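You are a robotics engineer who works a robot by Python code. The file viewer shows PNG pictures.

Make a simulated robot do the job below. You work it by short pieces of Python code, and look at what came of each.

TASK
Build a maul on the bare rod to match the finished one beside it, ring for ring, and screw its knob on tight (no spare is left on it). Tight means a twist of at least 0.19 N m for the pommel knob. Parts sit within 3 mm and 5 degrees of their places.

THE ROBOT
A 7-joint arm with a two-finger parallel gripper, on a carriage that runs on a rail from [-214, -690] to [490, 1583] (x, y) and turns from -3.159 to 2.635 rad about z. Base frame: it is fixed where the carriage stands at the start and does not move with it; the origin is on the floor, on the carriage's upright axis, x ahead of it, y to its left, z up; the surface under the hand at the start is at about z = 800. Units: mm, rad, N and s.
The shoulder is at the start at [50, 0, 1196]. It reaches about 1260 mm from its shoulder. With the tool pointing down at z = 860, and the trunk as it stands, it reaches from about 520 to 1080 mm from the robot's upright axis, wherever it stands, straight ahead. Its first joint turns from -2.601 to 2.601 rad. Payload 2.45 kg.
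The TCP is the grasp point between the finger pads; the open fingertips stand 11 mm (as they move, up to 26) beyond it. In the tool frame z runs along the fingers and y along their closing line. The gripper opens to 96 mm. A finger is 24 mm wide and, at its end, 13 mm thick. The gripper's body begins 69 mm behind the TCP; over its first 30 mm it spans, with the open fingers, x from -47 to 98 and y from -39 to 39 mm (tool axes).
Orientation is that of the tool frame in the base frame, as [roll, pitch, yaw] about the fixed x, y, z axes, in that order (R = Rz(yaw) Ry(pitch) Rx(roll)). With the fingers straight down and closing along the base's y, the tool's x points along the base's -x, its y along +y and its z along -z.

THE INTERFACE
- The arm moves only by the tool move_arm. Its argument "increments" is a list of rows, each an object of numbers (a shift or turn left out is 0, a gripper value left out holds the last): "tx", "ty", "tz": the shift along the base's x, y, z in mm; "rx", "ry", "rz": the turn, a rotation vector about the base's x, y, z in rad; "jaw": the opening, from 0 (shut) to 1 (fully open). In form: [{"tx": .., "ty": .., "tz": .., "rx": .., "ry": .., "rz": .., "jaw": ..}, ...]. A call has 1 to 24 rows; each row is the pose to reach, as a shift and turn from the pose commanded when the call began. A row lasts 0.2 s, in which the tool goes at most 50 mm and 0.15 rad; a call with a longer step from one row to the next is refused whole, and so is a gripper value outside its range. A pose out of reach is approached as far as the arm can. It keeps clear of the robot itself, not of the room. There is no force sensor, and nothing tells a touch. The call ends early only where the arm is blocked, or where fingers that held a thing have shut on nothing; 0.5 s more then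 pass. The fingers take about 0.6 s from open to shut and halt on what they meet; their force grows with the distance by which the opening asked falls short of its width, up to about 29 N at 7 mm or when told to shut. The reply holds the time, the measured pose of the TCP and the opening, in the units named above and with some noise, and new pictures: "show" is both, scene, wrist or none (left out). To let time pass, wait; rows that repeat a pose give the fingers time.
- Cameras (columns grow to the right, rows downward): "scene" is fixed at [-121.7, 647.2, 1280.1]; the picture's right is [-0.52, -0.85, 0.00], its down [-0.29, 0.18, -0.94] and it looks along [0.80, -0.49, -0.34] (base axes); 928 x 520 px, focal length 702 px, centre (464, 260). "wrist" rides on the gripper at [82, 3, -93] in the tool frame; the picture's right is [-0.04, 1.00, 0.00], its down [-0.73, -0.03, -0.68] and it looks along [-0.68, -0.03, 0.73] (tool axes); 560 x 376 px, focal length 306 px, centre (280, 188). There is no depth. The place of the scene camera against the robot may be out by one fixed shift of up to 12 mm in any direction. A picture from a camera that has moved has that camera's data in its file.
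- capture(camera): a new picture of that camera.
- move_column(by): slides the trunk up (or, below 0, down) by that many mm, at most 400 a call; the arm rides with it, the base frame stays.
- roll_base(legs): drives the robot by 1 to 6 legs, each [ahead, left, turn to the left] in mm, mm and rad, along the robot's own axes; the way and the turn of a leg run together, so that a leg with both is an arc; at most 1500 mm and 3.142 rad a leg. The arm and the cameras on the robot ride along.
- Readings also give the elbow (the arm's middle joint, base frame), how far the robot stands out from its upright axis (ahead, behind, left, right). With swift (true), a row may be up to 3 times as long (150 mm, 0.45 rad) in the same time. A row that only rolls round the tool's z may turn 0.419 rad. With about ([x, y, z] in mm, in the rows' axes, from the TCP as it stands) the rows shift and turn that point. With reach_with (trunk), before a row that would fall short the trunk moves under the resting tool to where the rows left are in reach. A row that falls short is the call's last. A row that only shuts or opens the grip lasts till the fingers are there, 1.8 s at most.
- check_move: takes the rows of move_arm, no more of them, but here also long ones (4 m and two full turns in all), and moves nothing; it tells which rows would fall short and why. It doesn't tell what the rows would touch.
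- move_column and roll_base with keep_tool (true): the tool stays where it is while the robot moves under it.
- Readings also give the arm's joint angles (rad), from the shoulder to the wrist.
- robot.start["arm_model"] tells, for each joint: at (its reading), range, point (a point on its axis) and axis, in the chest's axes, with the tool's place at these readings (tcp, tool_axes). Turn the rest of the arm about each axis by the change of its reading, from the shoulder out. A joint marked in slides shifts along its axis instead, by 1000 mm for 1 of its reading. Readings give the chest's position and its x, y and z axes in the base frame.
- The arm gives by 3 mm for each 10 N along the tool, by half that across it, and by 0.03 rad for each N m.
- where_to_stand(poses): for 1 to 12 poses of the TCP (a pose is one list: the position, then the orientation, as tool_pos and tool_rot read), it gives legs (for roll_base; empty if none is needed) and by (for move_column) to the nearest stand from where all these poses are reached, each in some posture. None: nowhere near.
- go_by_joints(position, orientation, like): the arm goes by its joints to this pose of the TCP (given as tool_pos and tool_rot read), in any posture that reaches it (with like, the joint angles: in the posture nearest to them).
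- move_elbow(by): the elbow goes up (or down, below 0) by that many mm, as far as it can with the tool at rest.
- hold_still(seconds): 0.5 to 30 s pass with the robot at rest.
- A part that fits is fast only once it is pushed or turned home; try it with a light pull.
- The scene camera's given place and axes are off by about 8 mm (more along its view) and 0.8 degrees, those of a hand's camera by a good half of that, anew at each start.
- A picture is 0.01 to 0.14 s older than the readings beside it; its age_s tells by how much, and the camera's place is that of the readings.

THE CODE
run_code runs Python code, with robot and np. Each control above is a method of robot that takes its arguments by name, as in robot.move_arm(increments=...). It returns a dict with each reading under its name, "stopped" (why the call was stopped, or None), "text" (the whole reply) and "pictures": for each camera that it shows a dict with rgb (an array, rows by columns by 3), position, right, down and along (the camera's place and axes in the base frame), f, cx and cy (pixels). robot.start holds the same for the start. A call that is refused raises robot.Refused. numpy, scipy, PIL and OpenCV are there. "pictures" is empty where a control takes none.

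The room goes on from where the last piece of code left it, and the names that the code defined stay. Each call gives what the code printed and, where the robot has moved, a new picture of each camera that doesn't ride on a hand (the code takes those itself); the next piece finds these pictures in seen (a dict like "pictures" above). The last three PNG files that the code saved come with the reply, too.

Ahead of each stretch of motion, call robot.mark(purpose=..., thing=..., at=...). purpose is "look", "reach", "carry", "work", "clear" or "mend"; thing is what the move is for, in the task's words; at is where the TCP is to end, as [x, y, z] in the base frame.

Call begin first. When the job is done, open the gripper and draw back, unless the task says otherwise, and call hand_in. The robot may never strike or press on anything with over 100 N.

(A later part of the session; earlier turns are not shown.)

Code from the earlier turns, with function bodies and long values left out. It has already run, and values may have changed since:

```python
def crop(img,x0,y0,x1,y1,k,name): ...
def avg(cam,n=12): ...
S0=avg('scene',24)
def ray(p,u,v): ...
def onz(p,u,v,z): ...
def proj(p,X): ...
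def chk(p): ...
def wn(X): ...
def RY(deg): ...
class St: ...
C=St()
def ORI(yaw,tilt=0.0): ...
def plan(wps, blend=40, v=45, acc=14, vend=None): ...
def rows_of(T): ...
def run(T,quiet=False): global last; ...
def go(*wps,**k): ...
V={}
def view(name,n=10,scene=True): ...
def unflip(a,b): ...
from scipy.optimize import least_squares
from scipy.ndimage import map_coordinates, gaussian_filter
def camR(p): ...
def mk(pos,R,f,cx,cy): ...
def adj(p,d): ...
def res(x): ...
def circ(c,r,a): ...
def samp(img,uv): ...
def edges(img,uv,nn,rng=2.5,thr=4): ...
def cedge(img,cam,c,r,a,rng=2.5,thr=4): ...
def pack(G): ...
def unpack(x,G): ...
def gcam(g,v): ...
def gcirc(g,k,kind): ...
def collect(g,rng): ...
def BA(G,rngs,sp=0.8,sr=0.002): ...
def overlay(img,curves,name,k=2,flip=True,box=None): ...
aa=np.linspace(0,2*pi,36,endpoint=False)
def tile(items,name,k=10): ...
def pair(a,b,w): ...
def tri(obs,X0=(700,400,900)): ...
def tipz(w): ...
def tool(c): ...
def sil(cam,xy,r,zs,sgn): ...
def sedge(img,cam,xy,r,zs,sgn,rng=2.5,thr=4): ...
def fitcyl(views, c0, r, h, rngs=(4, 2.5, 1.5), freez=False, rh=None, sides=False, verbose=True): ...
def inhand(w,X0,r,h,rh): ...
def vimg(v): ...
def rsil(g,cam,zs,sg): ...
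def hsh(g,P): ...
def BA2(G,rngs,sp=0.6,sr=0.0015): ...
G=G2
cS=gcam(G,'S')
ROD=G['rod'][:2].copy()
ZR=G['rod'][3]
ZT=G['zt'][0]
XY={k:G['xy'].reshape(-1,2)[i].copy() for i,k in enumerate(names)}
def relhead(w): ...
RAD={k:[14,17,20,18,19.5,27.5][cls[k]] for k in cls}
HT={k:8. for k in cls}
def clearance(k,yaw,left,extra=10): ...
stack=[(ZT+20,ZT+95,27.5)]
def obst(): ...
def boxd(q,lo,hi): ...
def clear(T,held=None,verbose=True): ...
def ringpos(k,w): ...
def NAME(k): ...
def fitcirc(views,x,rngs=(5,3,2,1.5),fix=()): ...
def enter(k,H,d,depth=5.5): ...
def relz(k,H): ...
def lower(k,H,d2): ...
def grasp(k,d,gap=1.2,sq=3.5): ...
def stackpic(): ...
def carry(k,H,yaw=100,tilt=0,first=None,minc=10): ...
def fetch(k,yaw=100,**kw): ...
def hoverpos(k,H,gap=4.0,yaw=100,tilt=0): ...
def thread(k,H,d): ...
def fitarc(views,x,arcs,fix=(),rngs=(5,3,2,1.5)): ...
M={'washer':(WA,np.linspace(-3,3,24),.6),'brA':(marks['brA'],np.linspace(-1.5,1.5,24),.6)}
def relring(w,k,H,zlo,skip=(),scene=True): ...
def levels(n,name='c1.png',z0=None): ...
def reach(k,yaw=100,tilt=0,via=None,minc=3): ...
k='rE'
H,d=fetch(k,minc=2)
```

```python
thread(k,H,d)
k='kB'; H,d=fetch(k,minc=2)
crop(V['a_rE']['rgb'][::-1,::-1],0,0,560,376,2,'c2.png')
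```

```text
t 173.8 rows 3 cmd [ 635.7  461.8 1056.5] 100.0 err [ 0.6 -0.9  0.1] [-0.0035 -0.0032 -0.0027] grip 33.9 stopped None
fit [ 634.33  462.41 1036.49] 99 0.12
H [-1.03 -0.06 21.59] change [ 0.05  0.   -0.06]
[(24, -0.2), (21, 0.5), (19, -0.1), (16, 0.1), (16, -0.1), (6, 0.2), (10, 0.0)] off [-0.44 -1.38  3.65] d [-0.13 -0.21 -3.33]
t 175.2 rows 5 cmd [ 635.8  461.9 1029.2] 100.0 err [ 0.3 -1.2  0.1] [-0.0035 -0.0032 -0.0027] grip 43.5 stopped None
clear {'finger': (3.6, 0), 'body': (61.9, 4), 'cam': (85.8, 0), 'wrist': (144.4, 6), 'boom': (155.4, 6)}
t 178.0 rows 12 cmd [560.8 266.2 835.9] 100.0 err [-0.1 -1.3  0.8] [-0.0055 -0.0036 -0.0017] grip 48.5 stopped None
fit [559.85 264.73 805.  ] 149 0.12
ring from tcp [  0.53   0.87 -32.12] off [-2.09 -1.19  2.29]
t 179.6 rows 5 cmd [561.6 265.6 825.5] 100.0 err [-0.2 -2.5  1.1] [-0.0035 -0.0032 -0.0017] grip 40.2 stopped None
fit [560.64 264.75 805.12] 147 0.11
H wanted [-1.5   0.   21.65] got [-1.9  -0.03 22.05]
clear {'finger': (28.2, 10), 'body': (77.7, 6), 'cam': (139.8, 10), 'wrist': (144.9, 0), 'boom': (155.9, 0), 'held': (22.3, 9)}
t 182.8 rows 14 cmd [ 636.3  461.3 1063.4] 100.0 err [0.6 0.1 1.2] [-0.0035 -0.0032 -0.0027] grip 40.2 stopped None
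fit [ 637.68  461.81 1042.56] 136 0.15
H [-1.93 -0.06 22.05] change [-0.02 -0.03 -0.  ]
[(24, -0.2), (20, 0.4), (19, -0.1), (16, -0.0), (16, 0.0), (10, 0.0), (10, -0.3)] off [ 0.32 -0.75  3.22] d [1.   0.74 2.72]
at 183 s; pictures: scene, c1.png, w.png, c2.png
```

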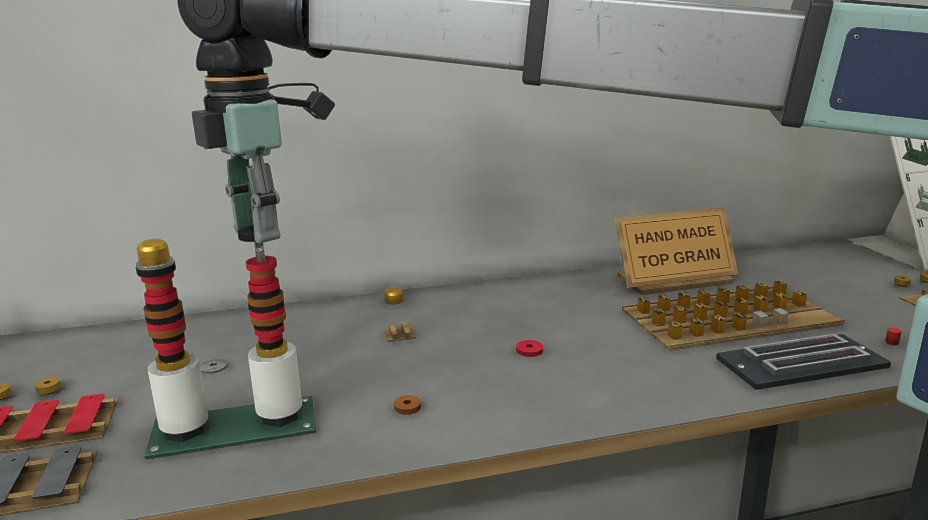

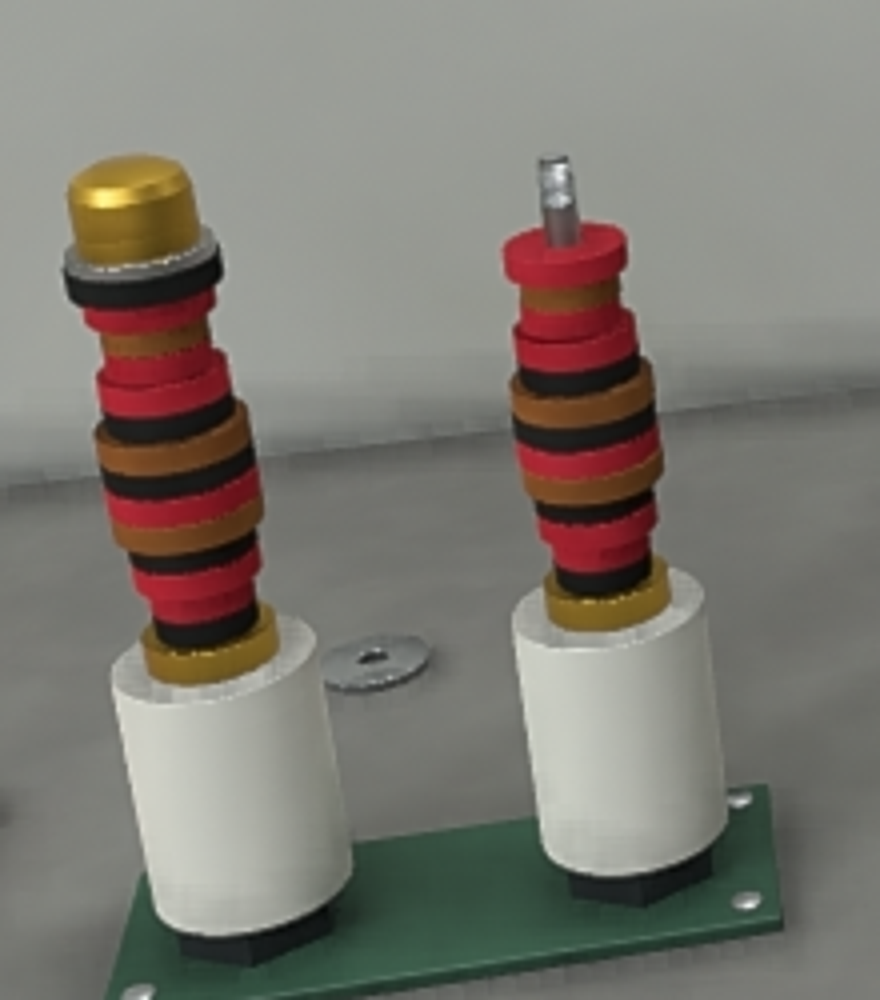

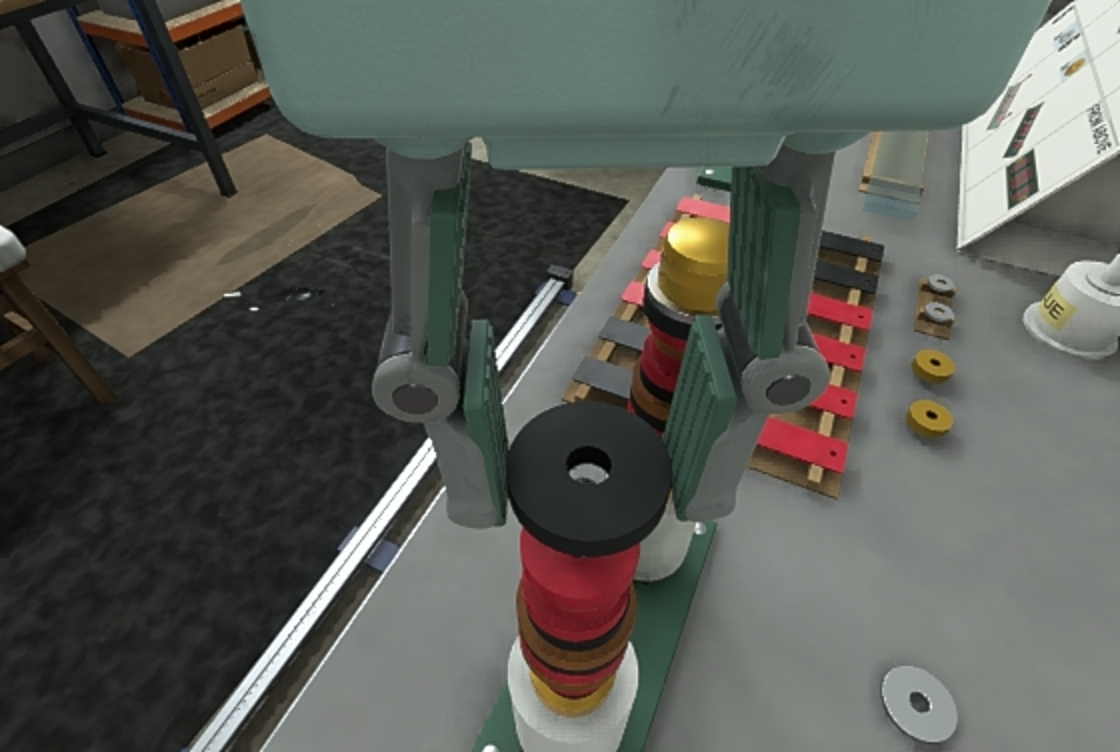

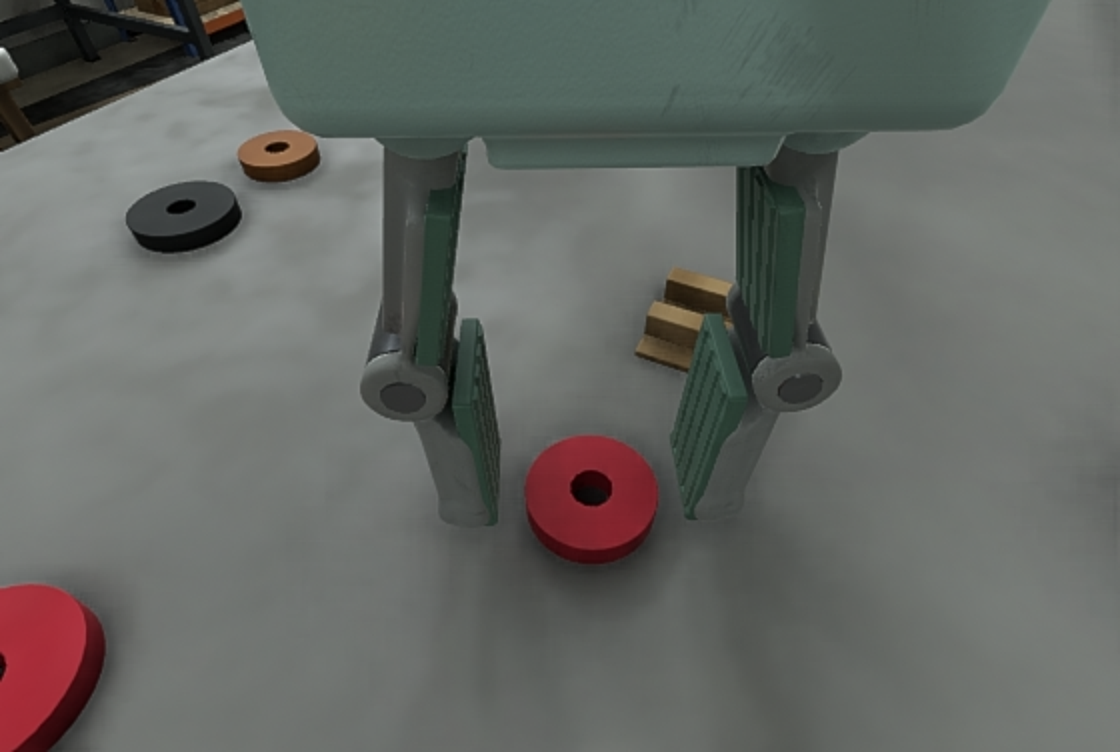

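```python
thread(k,H,d*[1.1,1.1,1])
k='washer'; XY[k]=np.array([823.7,499.0]); RAD[k]=19.0; HT[k]=3.0; M.pop('washer')
OFF=np.array([0.2,-0.8,2.6])
d=reach(k,via=[dict(p=C.p+[0,0,42],b=14,w=49),dict(p=[815,490,1068],b=70)],minc=2); stackpic()
```

```text
t 183.9 rows 3 cmd [ 635.5  460.8 1057.1] 100.0 err [ 1. -1. -0.] [-0.0035 -0.0032 -0.0017] grip 40.2 stopped None
fit [ 634.95  461.33 1036.86] 97 0.11
H [-2.02 -0.09 22.28] change [-0.09 -0.03  0.22]
[(24, -0.2), (20, -0.1), (20, -0.0), (16, -0.0), (16, -0.0), (10, 0.1), (10, -0.2)] off [ 0.35 -1.13  3.18] d [ 0.32 -0.16 -3.53]
t 185.0 rows 4 cmd [ 635.4  460.8 1037.6] 100.0 err [ 0.3 -2.3  2.2] [-0.0031 -0.0052 -0.0027] grip 48.4 stopped None
clear {'finger': (5.8, 0), 'body': (75.7, 0), 'cam': (94.8, 0), 'wrist': (100.2, 13), 'boom': (44.6, 13)}
t 188.2 rows 14 cmd [823.8 498.3 831.3] 100.0 err [-0.2 -1.1  0.8] [-0.0055 -0.0036 -0.0027] grip 48.4 stopped None
fit [823.22 498.23 801.2 ] 130 0.09
ring from tcp [  0.66   1.6  -31.77] off [-0.72 -0.93  1.56]
at 188 s; pictures: scene, c2.png, w.png, c1.png
```

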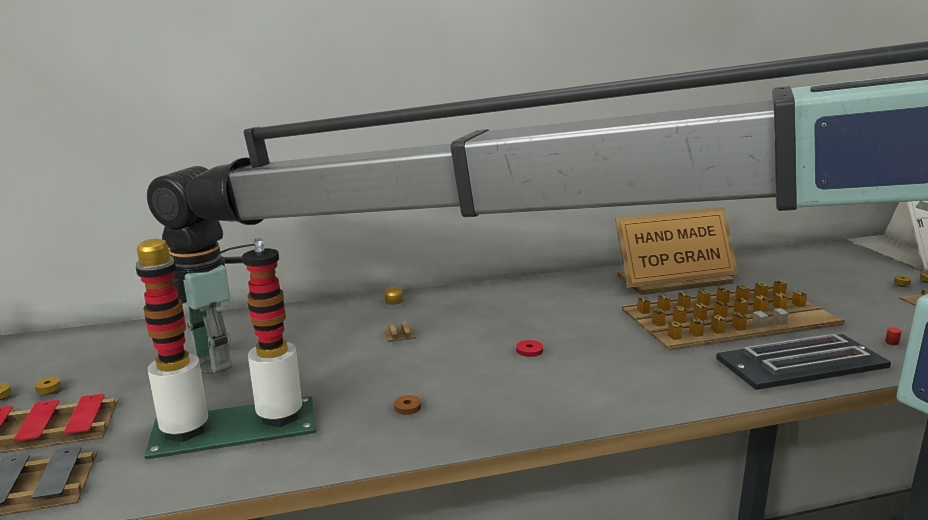

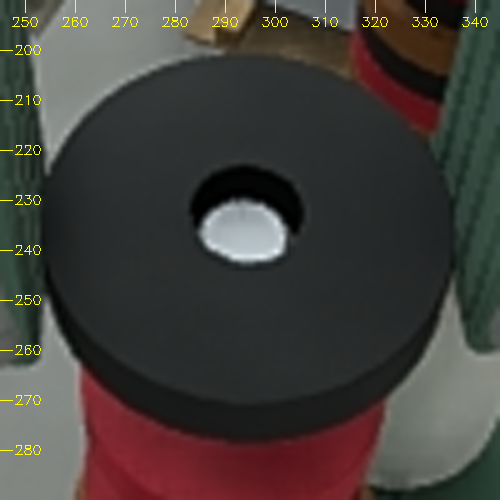

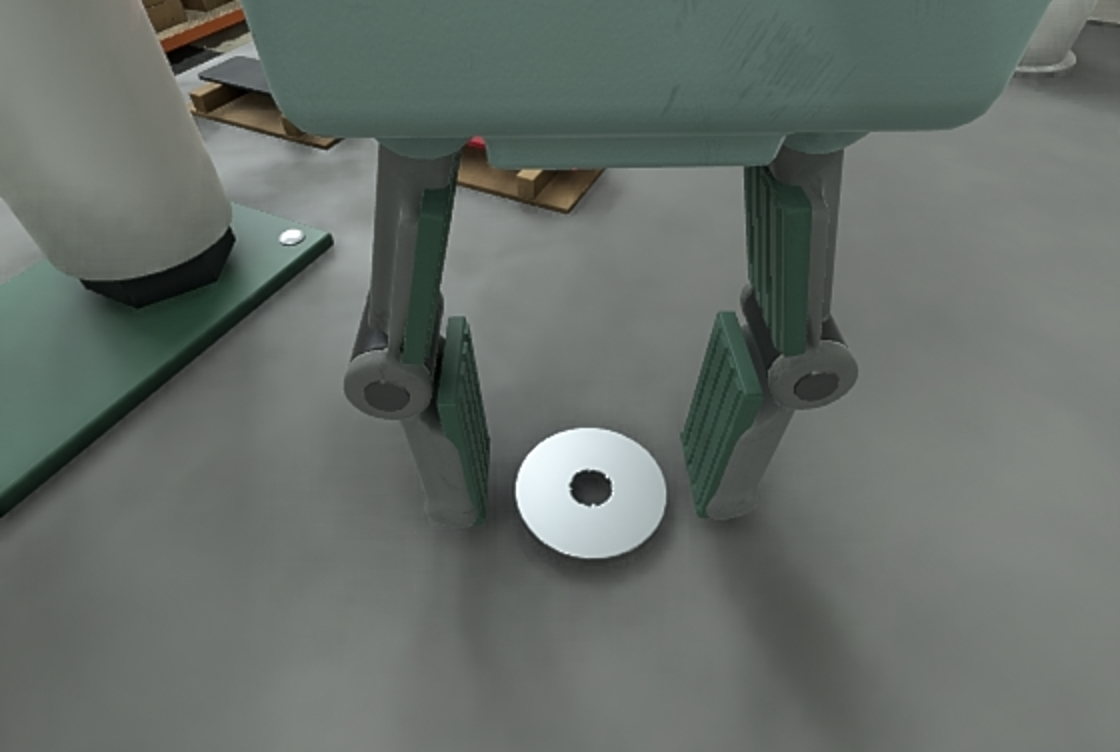

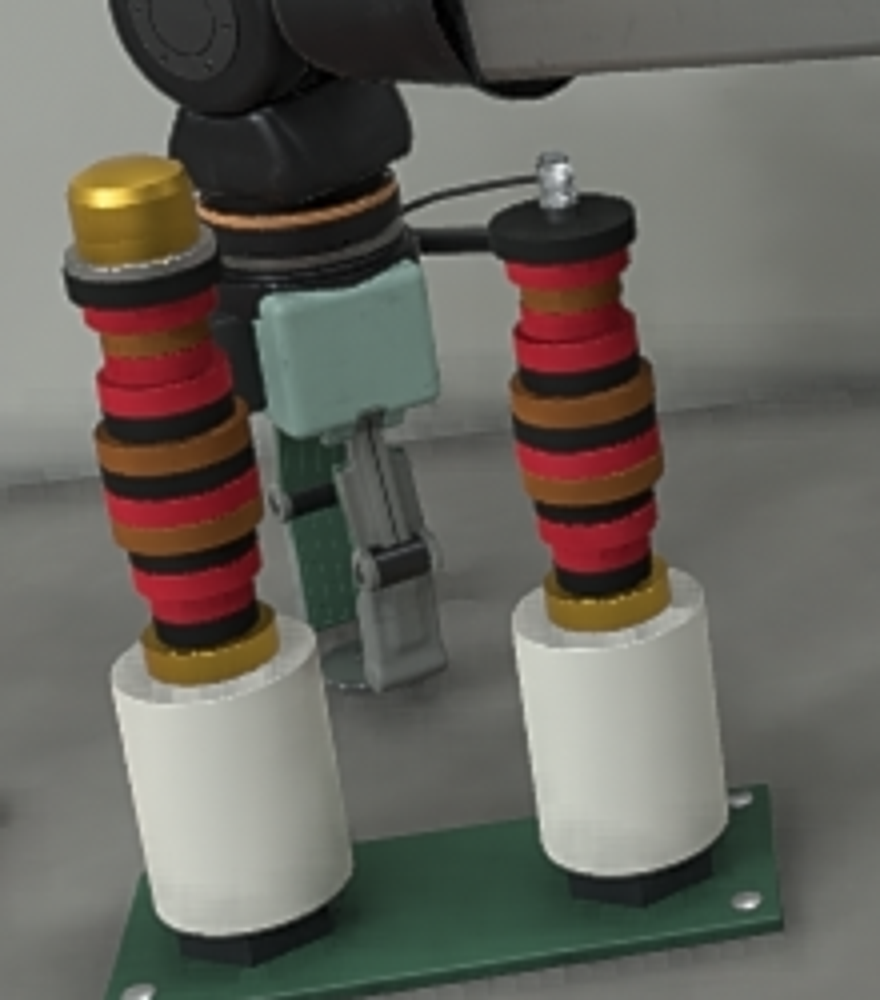

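```python
H=grasp(k,d-[0,0,0.5],gap=-0.8)
tile([(V['a_washer']['rgb'][::-1,::-1]*1.3,(235,195,355,295)),(V['g_washer']['rgb'][::-1,::-1]*1.3,(235,195,355,295))],'c1.png',7)
```

```text
t 189.7 rows 4 cmd [824.7 498.4 824.2] 100.0 err [ 0.7 -2.   1.6] [-0.0048 -0.0015 -0.0007] grip 37.9 stopped None
fit [823.48 498.3  801.26] 129 0.12
H wanted [-1.5   0.   25.14] got [-1.66  0.03 25.09]
at 190 s; pictures: scene, w.png, c1.png
```

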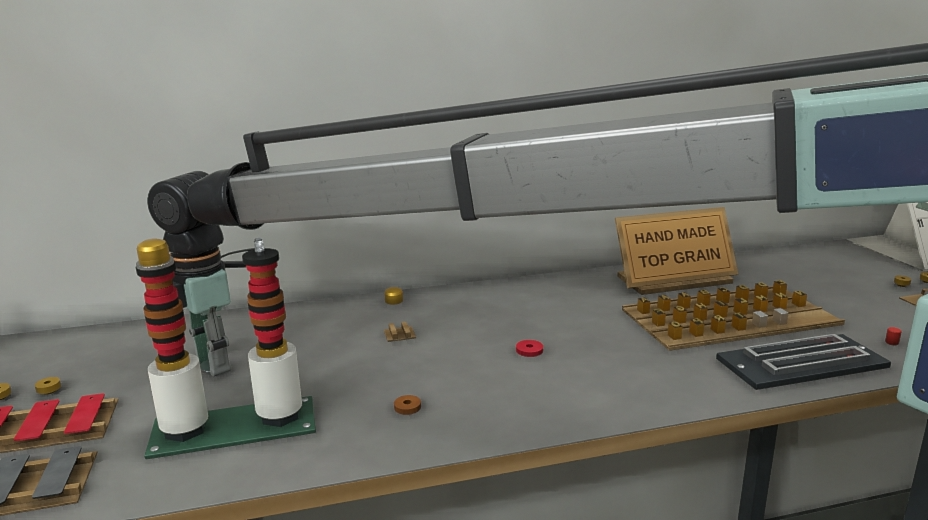

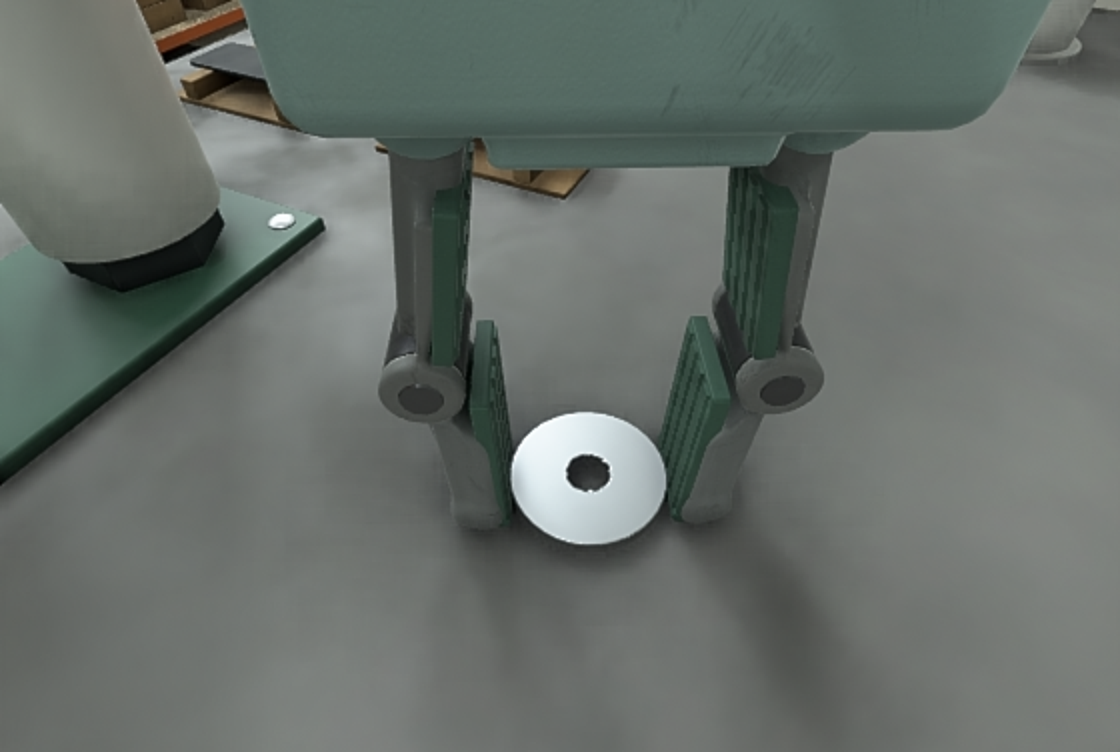

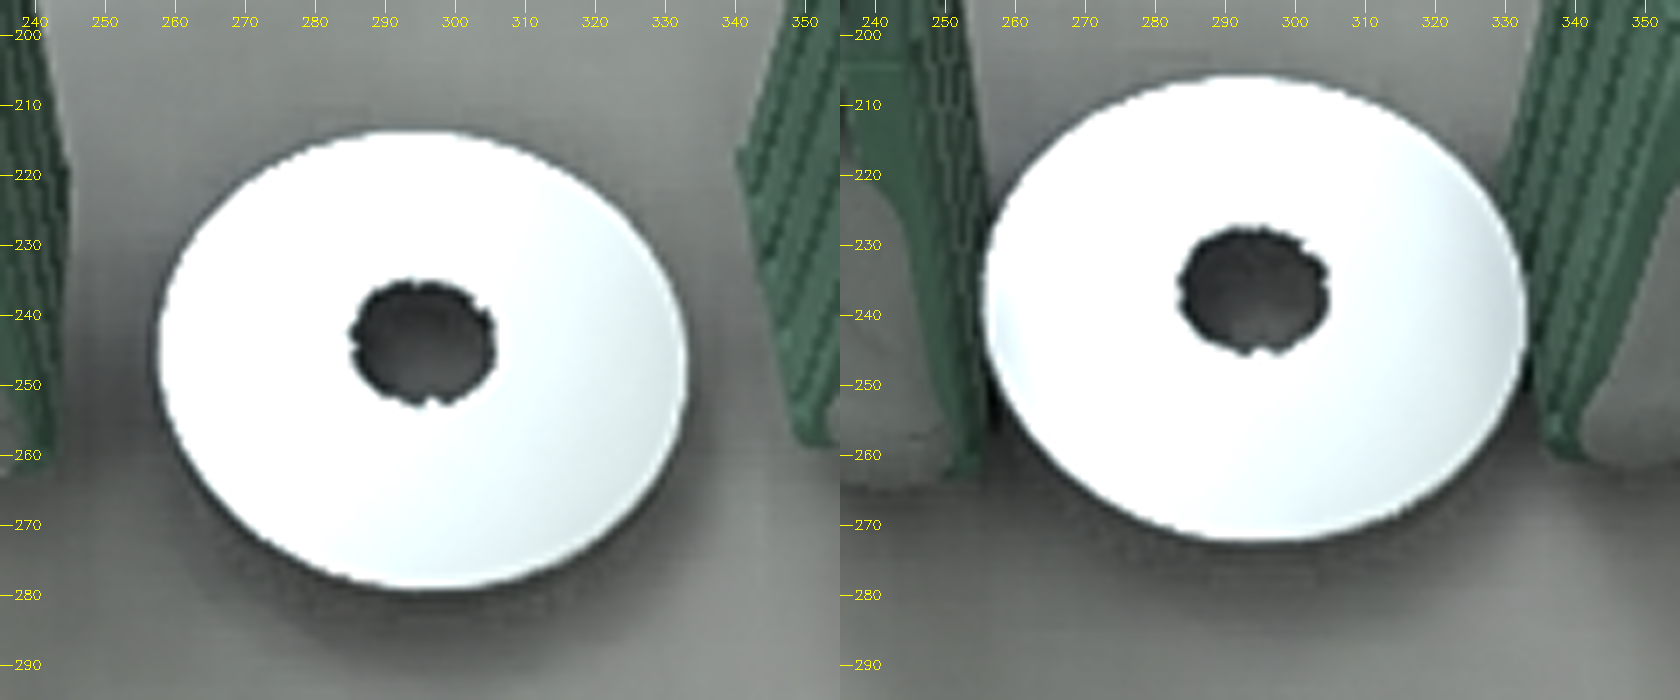

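```python
robot.mark(purpose='carry',thing=NAME(k),at=[ROD[0],ROD[1],1045])
go(dict(p=C.p+[0,0,22]),v=15,acc=6)
w=view('l_washer',8); print(inhand(w,H,19,2.9,5.4))
tile([(w['rgb'][::-1,::-1],(235,195,355,295))],'c1.png',7)
```

```text
t 190.9 rows 4 cmd [824.7 498.4 846.2] 100.0 err [ 1.  -1.7  2. ] [-0.0048 -0.0015 -0.0007] grip 37.9 stopped None
fit [823.05 499.03 823.95] 129 0.13
[-1.75882643  0.04373105 25.22472348]
at 191 s; pictures: scene, w.png, c1.png
```

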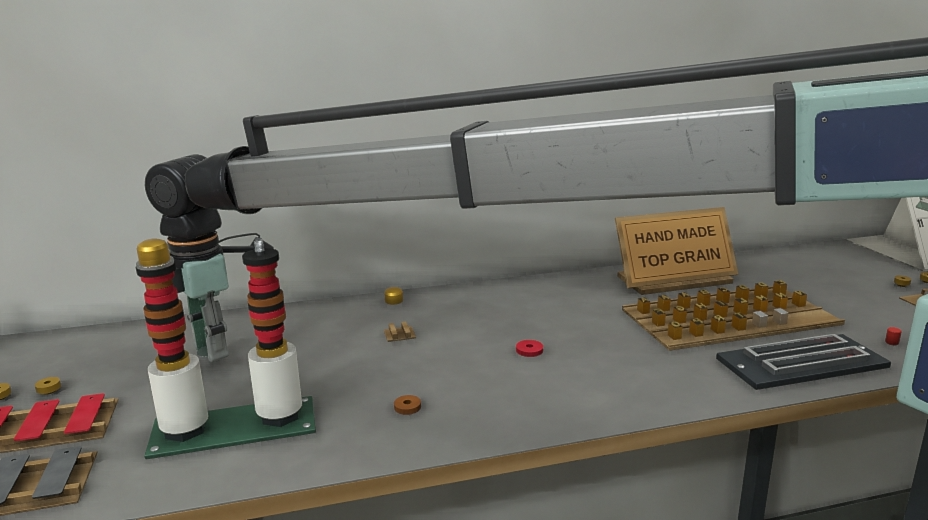

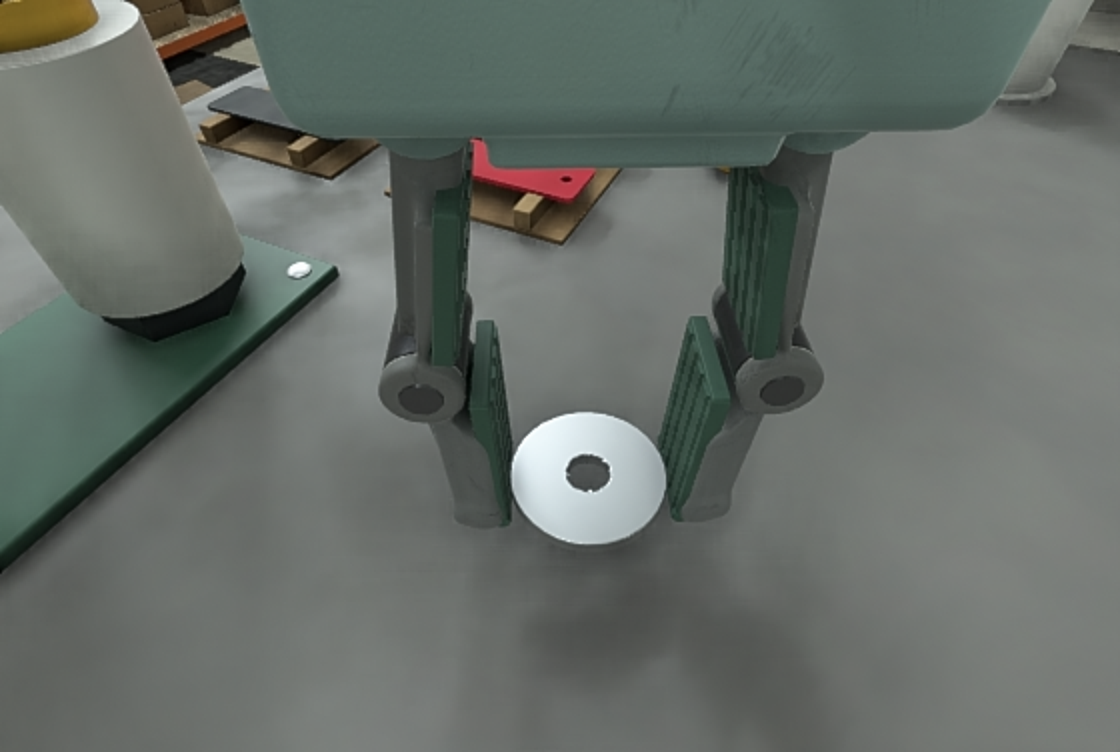

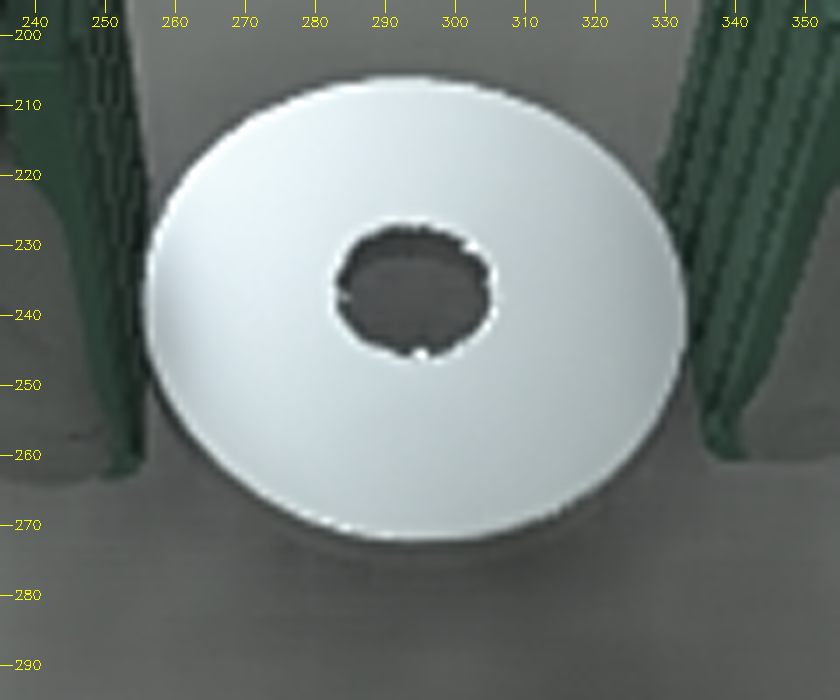

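```python
H=np.array([-2.3,0.0,26.0])
H2,d=carry(k,H)
BP=np.array([0,39,-90.]); box=(196,98,286,156)
def shift(imA,imB,init):
    ys,xs=np.mgrid[box[1]:box[3],box[0]:box[2]]; a=gaussian_filter(imA.mean(2),.8)[ys,xs]; gB=gaussian_filter(imB.mean(2),.8)
    return least_squares(lambda s:(map_coordinates(gB,[ys+s[1],xs+s[0]],order=1)*s[2]-a).ravel(),np.r_[init,1],loss='soft_l1',f_scale=4,diff_step=None).x[:2]
def bodyuv(c): p,Rt=tool(c); return proj(cS,p+Rt@BP)
ref=V['c_kB']; uv0=bodyuv(ref['cam2']); R_=[]
for n,v in V.items():
    c=v.get('cam2',v.get('cam'))
    if c is not None:
        pr=bodyuv(c)-uv0; sft=shift(ref['scene'],v['scene'],pr+.01); print(n,(pr-sft).round(2),end='; ')
        if 'washer' not in n: R_.append(pr-sft)
uv0=uv0+np.mean(R_,0); print('\n',np.mean(R_,0),np.std(R_,0))
w=V['c_washer']; tile([(w['rgb'][::-1,::-1],(235,195,355,295)),(w['scene'],(205,180,305,280))],'c1.png',7)
```

```text
clear {'finger': (25.0, 9), 'body': (54.1, 5), 'cam': (101.8, 4), 'wrist': (103.4, 0), 'boom': (55.1, 0), 'held': (20.8, 8)}
t 193.8 rows 13 cmd [ 636.4  460.9 1062.3] 100.0 err [ 1.  -0.8  1.2] [-0.0048 -0.0015 -0.0007] grip 37.9 stopped None
fit [ 635.02  461.11 1039.05] 141 0.15
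H [-1.7   0.01 25.12] change [ 0.6   0.01 -0.88]
[(21, 0.5), (19, -1.1), (16, 0.0), (16, -0.2), (10, 1.3), (10, -1.0)] off [-0.16 -0.83  3.04] d [0.55 0.1  3.43]
b3 [-0.24  0.15]; e_brass [-0.32  0.27]; c_kC [ 0.45 -0.83]; e_kC [ 0.15 -0.92]; c_rB [-0.52 -0.49]; e_rB [-0.13 -0.63]; c_rA [-0.01 -0.25]; e_rA [-0.04 -0.38]; c_kD [ 0.21 -0.35]; e_kD [ 0.06 -0.31]; c_brD [ 0.29 -0.56]; e_brD [-0.47  0.08]; c_rD [ 0.17 -0.39]; e_rD [-0.08 -0.16]; c_kA [-0.   -0.03]; e_kA [-0.05 -0.02]; c_brA [-0.3   0.02]; e_brA [-0.24  0.11]; c_kE [ 0.03 -0.38]; e_kE [ 0.03 -0.31]; c_rC [-0.02 -0.25]; e_rC [ 0.1  -0.19]; c_rG [ 0.1  -0.75]; e_rG [ 0.06 -0.65]; c_brC [ 0.04 -0.35]; e_brC [-0.01 -0.45]; c_rE [-0.06 -0.14]; e_rE [ 0.02 -0.17]; c_kB [-0. -0.]; e_kB [-0.04  0.11]; c_washer [0.24 0.81]; 
 [-0.02745383 -0.27462503] [0.20225945 0.29800519]
at 194 s; pictures: scene, w.png, c1.png
```

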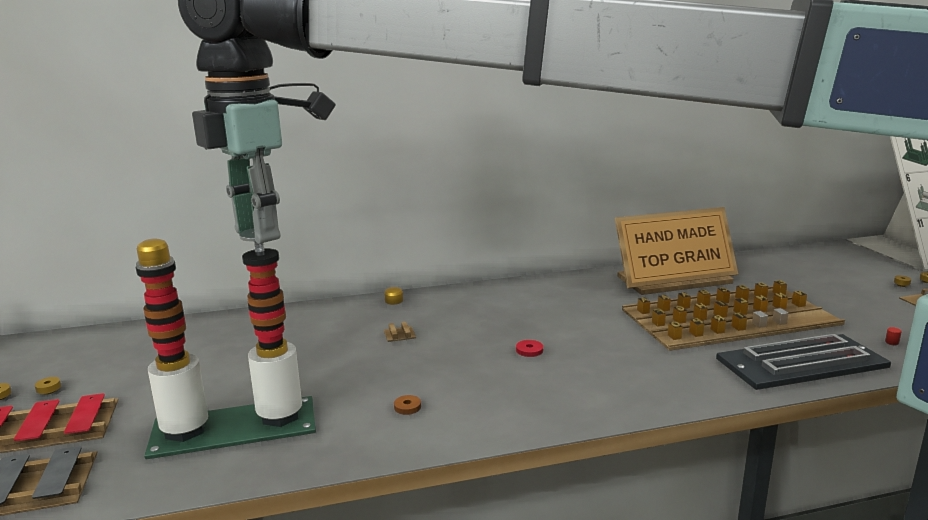

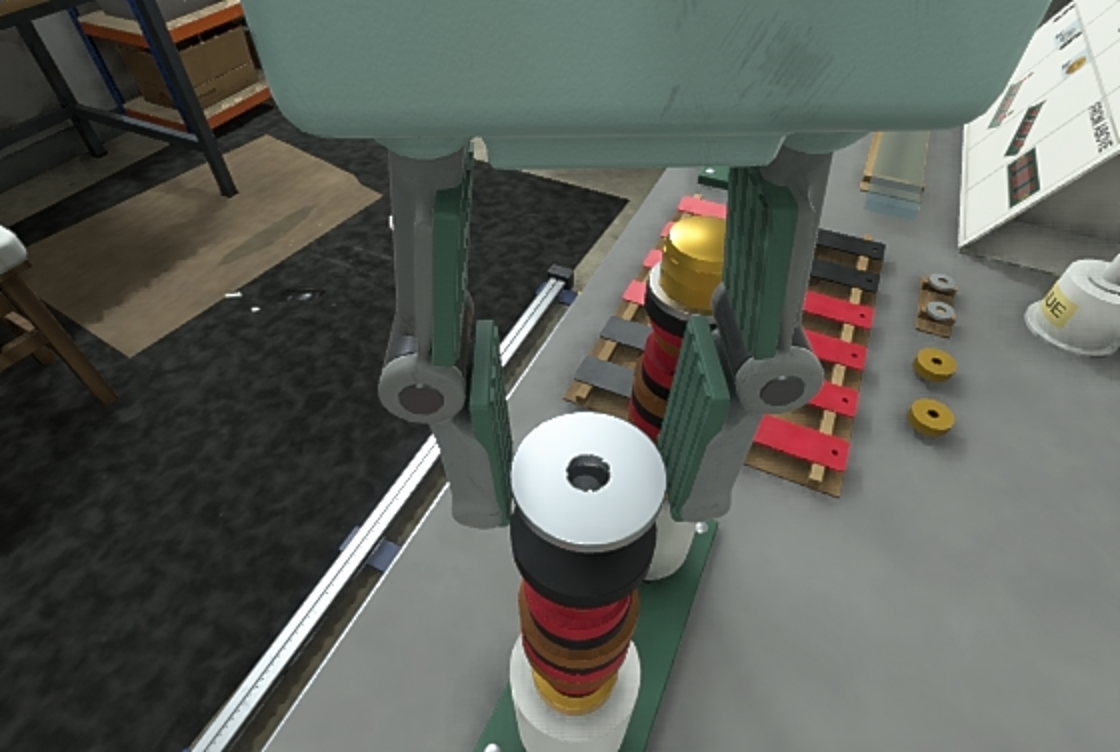

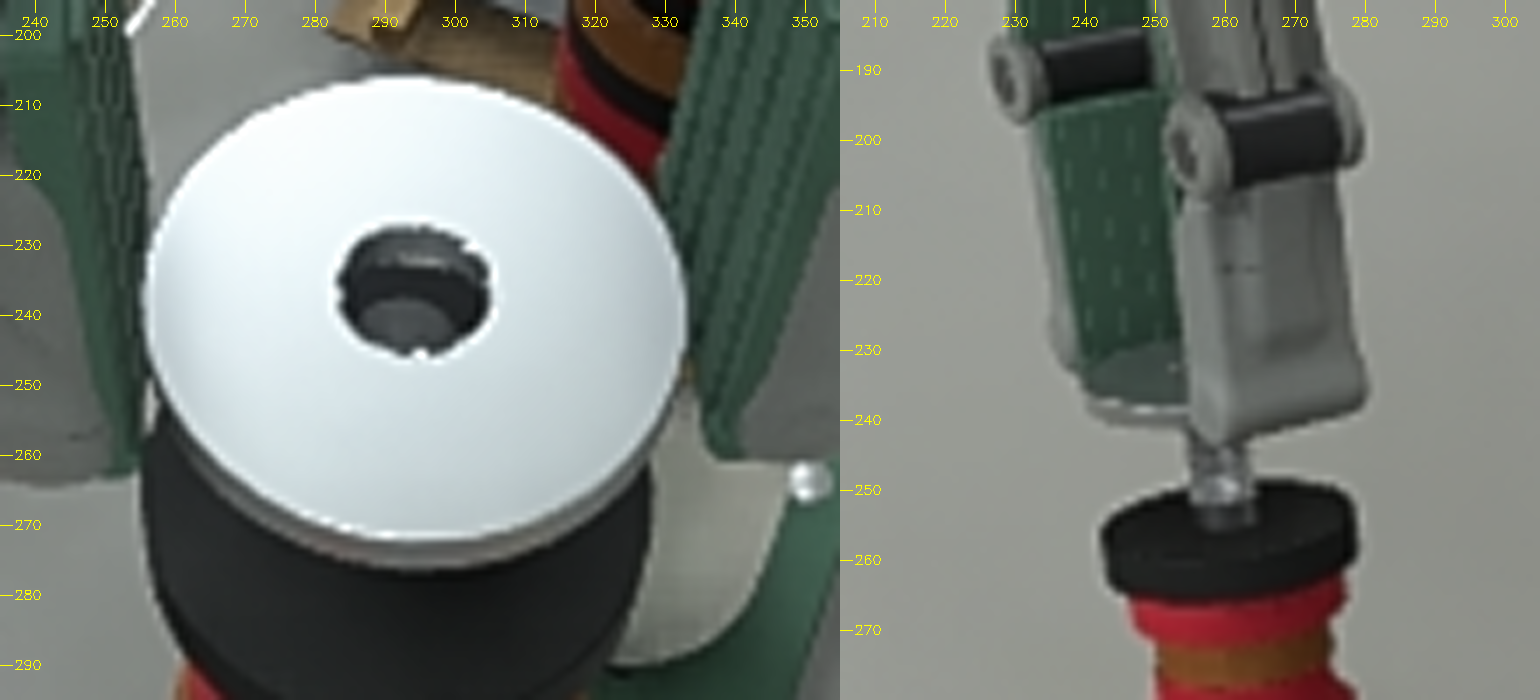

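```python
HT[k]=4.0; H=inhand(w,H2,19,3.9,5.4); print(H)
def locate(w):
    x=np.r_[-.2,1.0,-.6,-.002,-.0004,-.0002]; xp=x.copy()
    uvb=uv0+shift(ref['scene'],w['scene'],bodyuv(adj(w,G['he']+x))-uv0+.01)
    for rng in(3.5,2.5,1.5,1.2):
        c=adj(w,G['he']+x)
        EM=[(m,sg)+cedge(w['rgb'],c,m[:3],m[3],np.arctan2(*(m[:3]-c['position'])[1::-1])+ar,rng) for n,(m,ar,sg) in M.items()]
        def f(x):
            c=adj(w,G['he']+x)
            return np.concatenate([((proj(c,circ(m[:3],m[3],a))-e)*nn).sum(1)/sg for m,sg,a,e,nn in EM]+[(bodyuv(c)-uvb)/.2]*3+[(x[:3]-xp[:3])/.8,(x[3:]-xp[3:])/.001])
        x=least_squares(f,x,x_scale='jac',loss='soft_l1').x
    w['cam3']=adj(w,G['he']+x); p,Rt=tool(w['cam3']); print('off',(p-w['cp']).round(2)); return p,Rt
p,Rt=locate(w); d=p+Rt@H-np.r_[ROD,ZR+4]; print(d, (560,376)-proj(w['cam3'],np.r_[ROD,ZR]))
assert np.hypot(*d[:2])<1.5
robot.mark(purpose='carry',thing=NAME(k),at=[C.p[0],C.p[1],1043])
go(dict(p=C.p-[d[0]*.65,d[1]*.65,1.5],b=1),dict(p=C.p-[d[0]*.65,d[1]*.65,d[2]+2.5]),v=3,acc=3)
w=view('e_washer',10); w['scene']=avg('scene',8)['rgb']; H2=inhand(w,H,19,3.9,None); print(H2-H)
p,Rt=locate(w); d2=p+Rt@H-np.r_[ROD,ZR+4]; print(d2)
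tile([(w['rgb'][::-1,::-1],(235,195,355,295)),(w['scene'],(205,180,305,280))],'c1.png',7)
```

```text
fit [ 635.02  461.   1039.2 ] 145 0.13
[-1.5957314   0.0243144  24.97539518]
off [-0.28 -0.89  4.2 ]
[ 0.43695189 -0.13863924  3.72570241] [292.73778699 244.50179543]
t 194.7 rows 3 cmd [ 636.1  461.  1056.1] 100.0 err [ 1.  -1.9  1.6] [-0.0048 -0.0015 -0.0007] grip 37.9 stopped None
fit [ 634.76  460.74 1032.15] 97 0.14
[ 0.00266427 -0.0100979   0.03869277]
off [ 0.2  -1.03  3.91]
[ 0.62652001 -0.18540815 -2.79533262]
at 195 s; pictures: scene, w.png, c1.png
```

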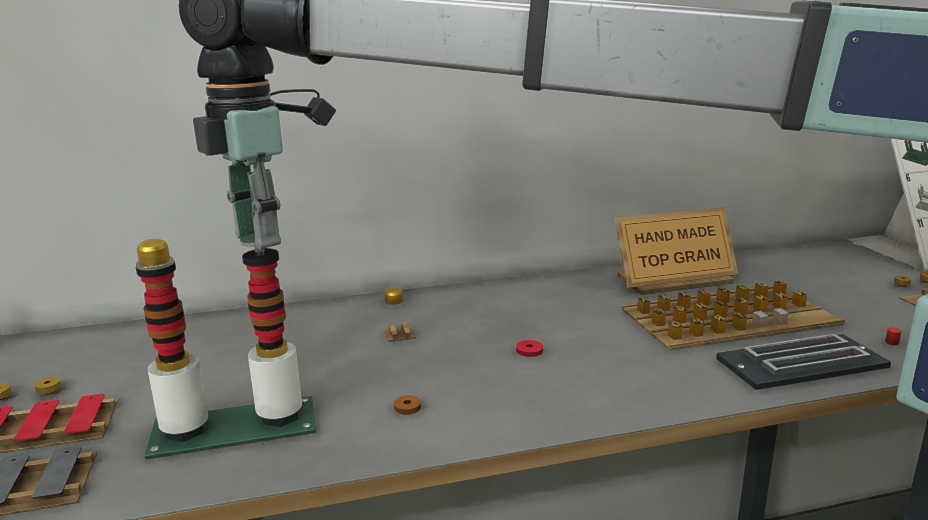

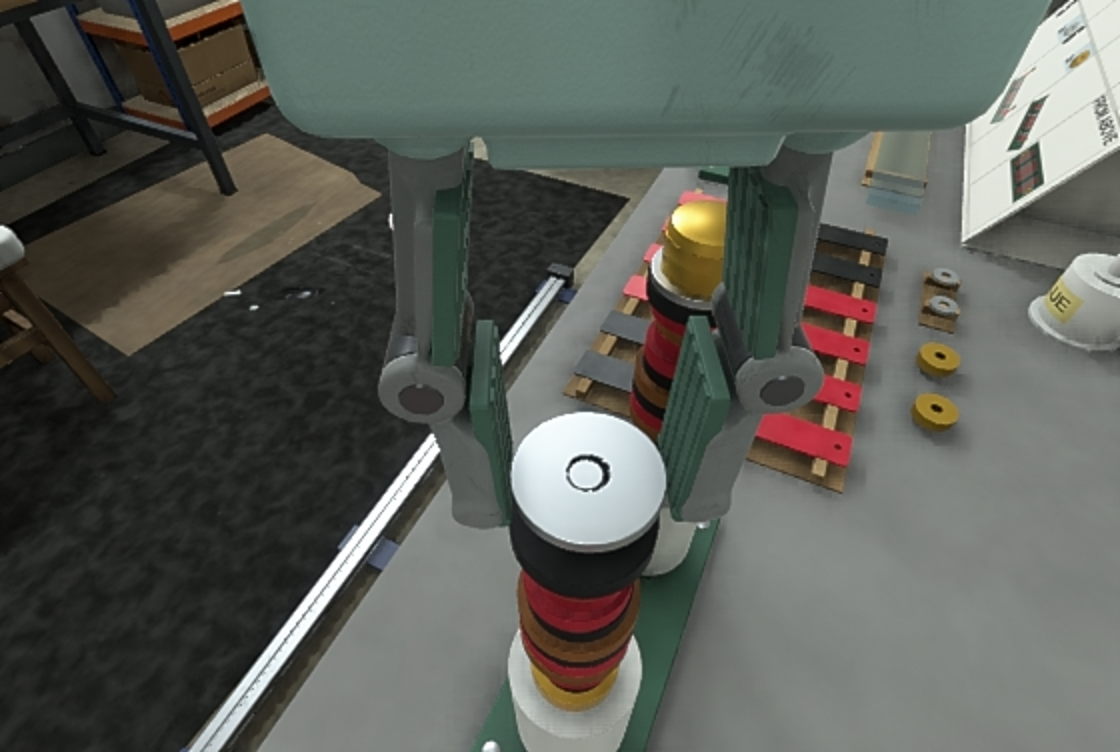

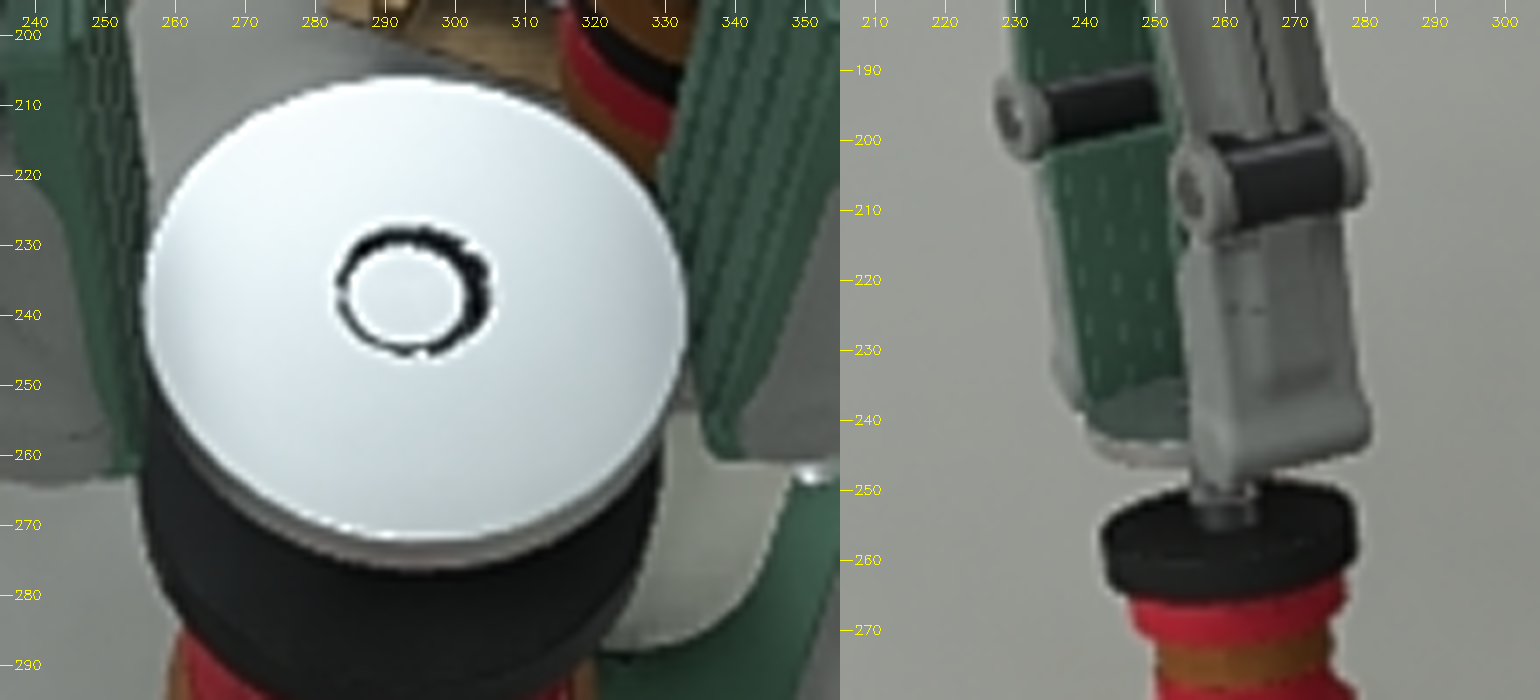

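```python
tgt=C.p+[-0.35,0.1,-13.3]
T=plan([dict(p=tgt)],v=6,acc=5); T=np.vstack([T,np.r_[tgt,100,0,47]]); run(T); stack.append((stack[-1][1],stack[-1][1]+4,19))
w=view('r_washer')
for v,pts in(('v1b',[(888,455),(870,610),(855,745)]),('v2',[(979,200),(979,450),(979,740)]),('v3',[(1050,110),(1080,270),(1115,450)])):
    print(v,[wn(onz(gcam(G,v),*unflip(*ab),ZT)) for ab in pts])
KN=onz(cS,394,299.3,ZT); print(KN,wn(KN))
cur=lambda c:[proj(c,circ(np.r_[KN[:2],z],r_,aa[::2])) for z,r_ in((ZT,16),(ZT+19,16),(ZT+22,13))]
overlay(S0['rgb'],cur(cS),'c1.png',16,False,(370,275,420,315))
overlay(V['v1b']['rgb']*1.2,cur(gcam(G,'v1b')),'c2.png',8,True,(95,90,195,170))
overlay(V['v2']['rgb']*1.2,cur(gcam(G,'v2')),'c3.png',6,True,(30,0,180,110))
```

```text
t 196.1 rows 5 cmd [ 635.7  461.1 1042.8] 100.0 err [ 0.6 -0.3  0.1] [-0.0048 -0.0015 -0.0007] grip 47.0 stopped None
v1b [(845.1, 494.3), (845.8, 349.3), (846.6, 258.6)]
v2 [(847.6, 988.0), (847.3, 654.7), (847.1, 471.0)]
v3 [(844.1, 1151.9), (845.3, 900.6), (846.6, 747.2)]
[898.83079645 175.81382766 798.11631059] (806.6, 433.9)
at 196 s; pictures: scene, c1.png, c2.png, c3.png
```

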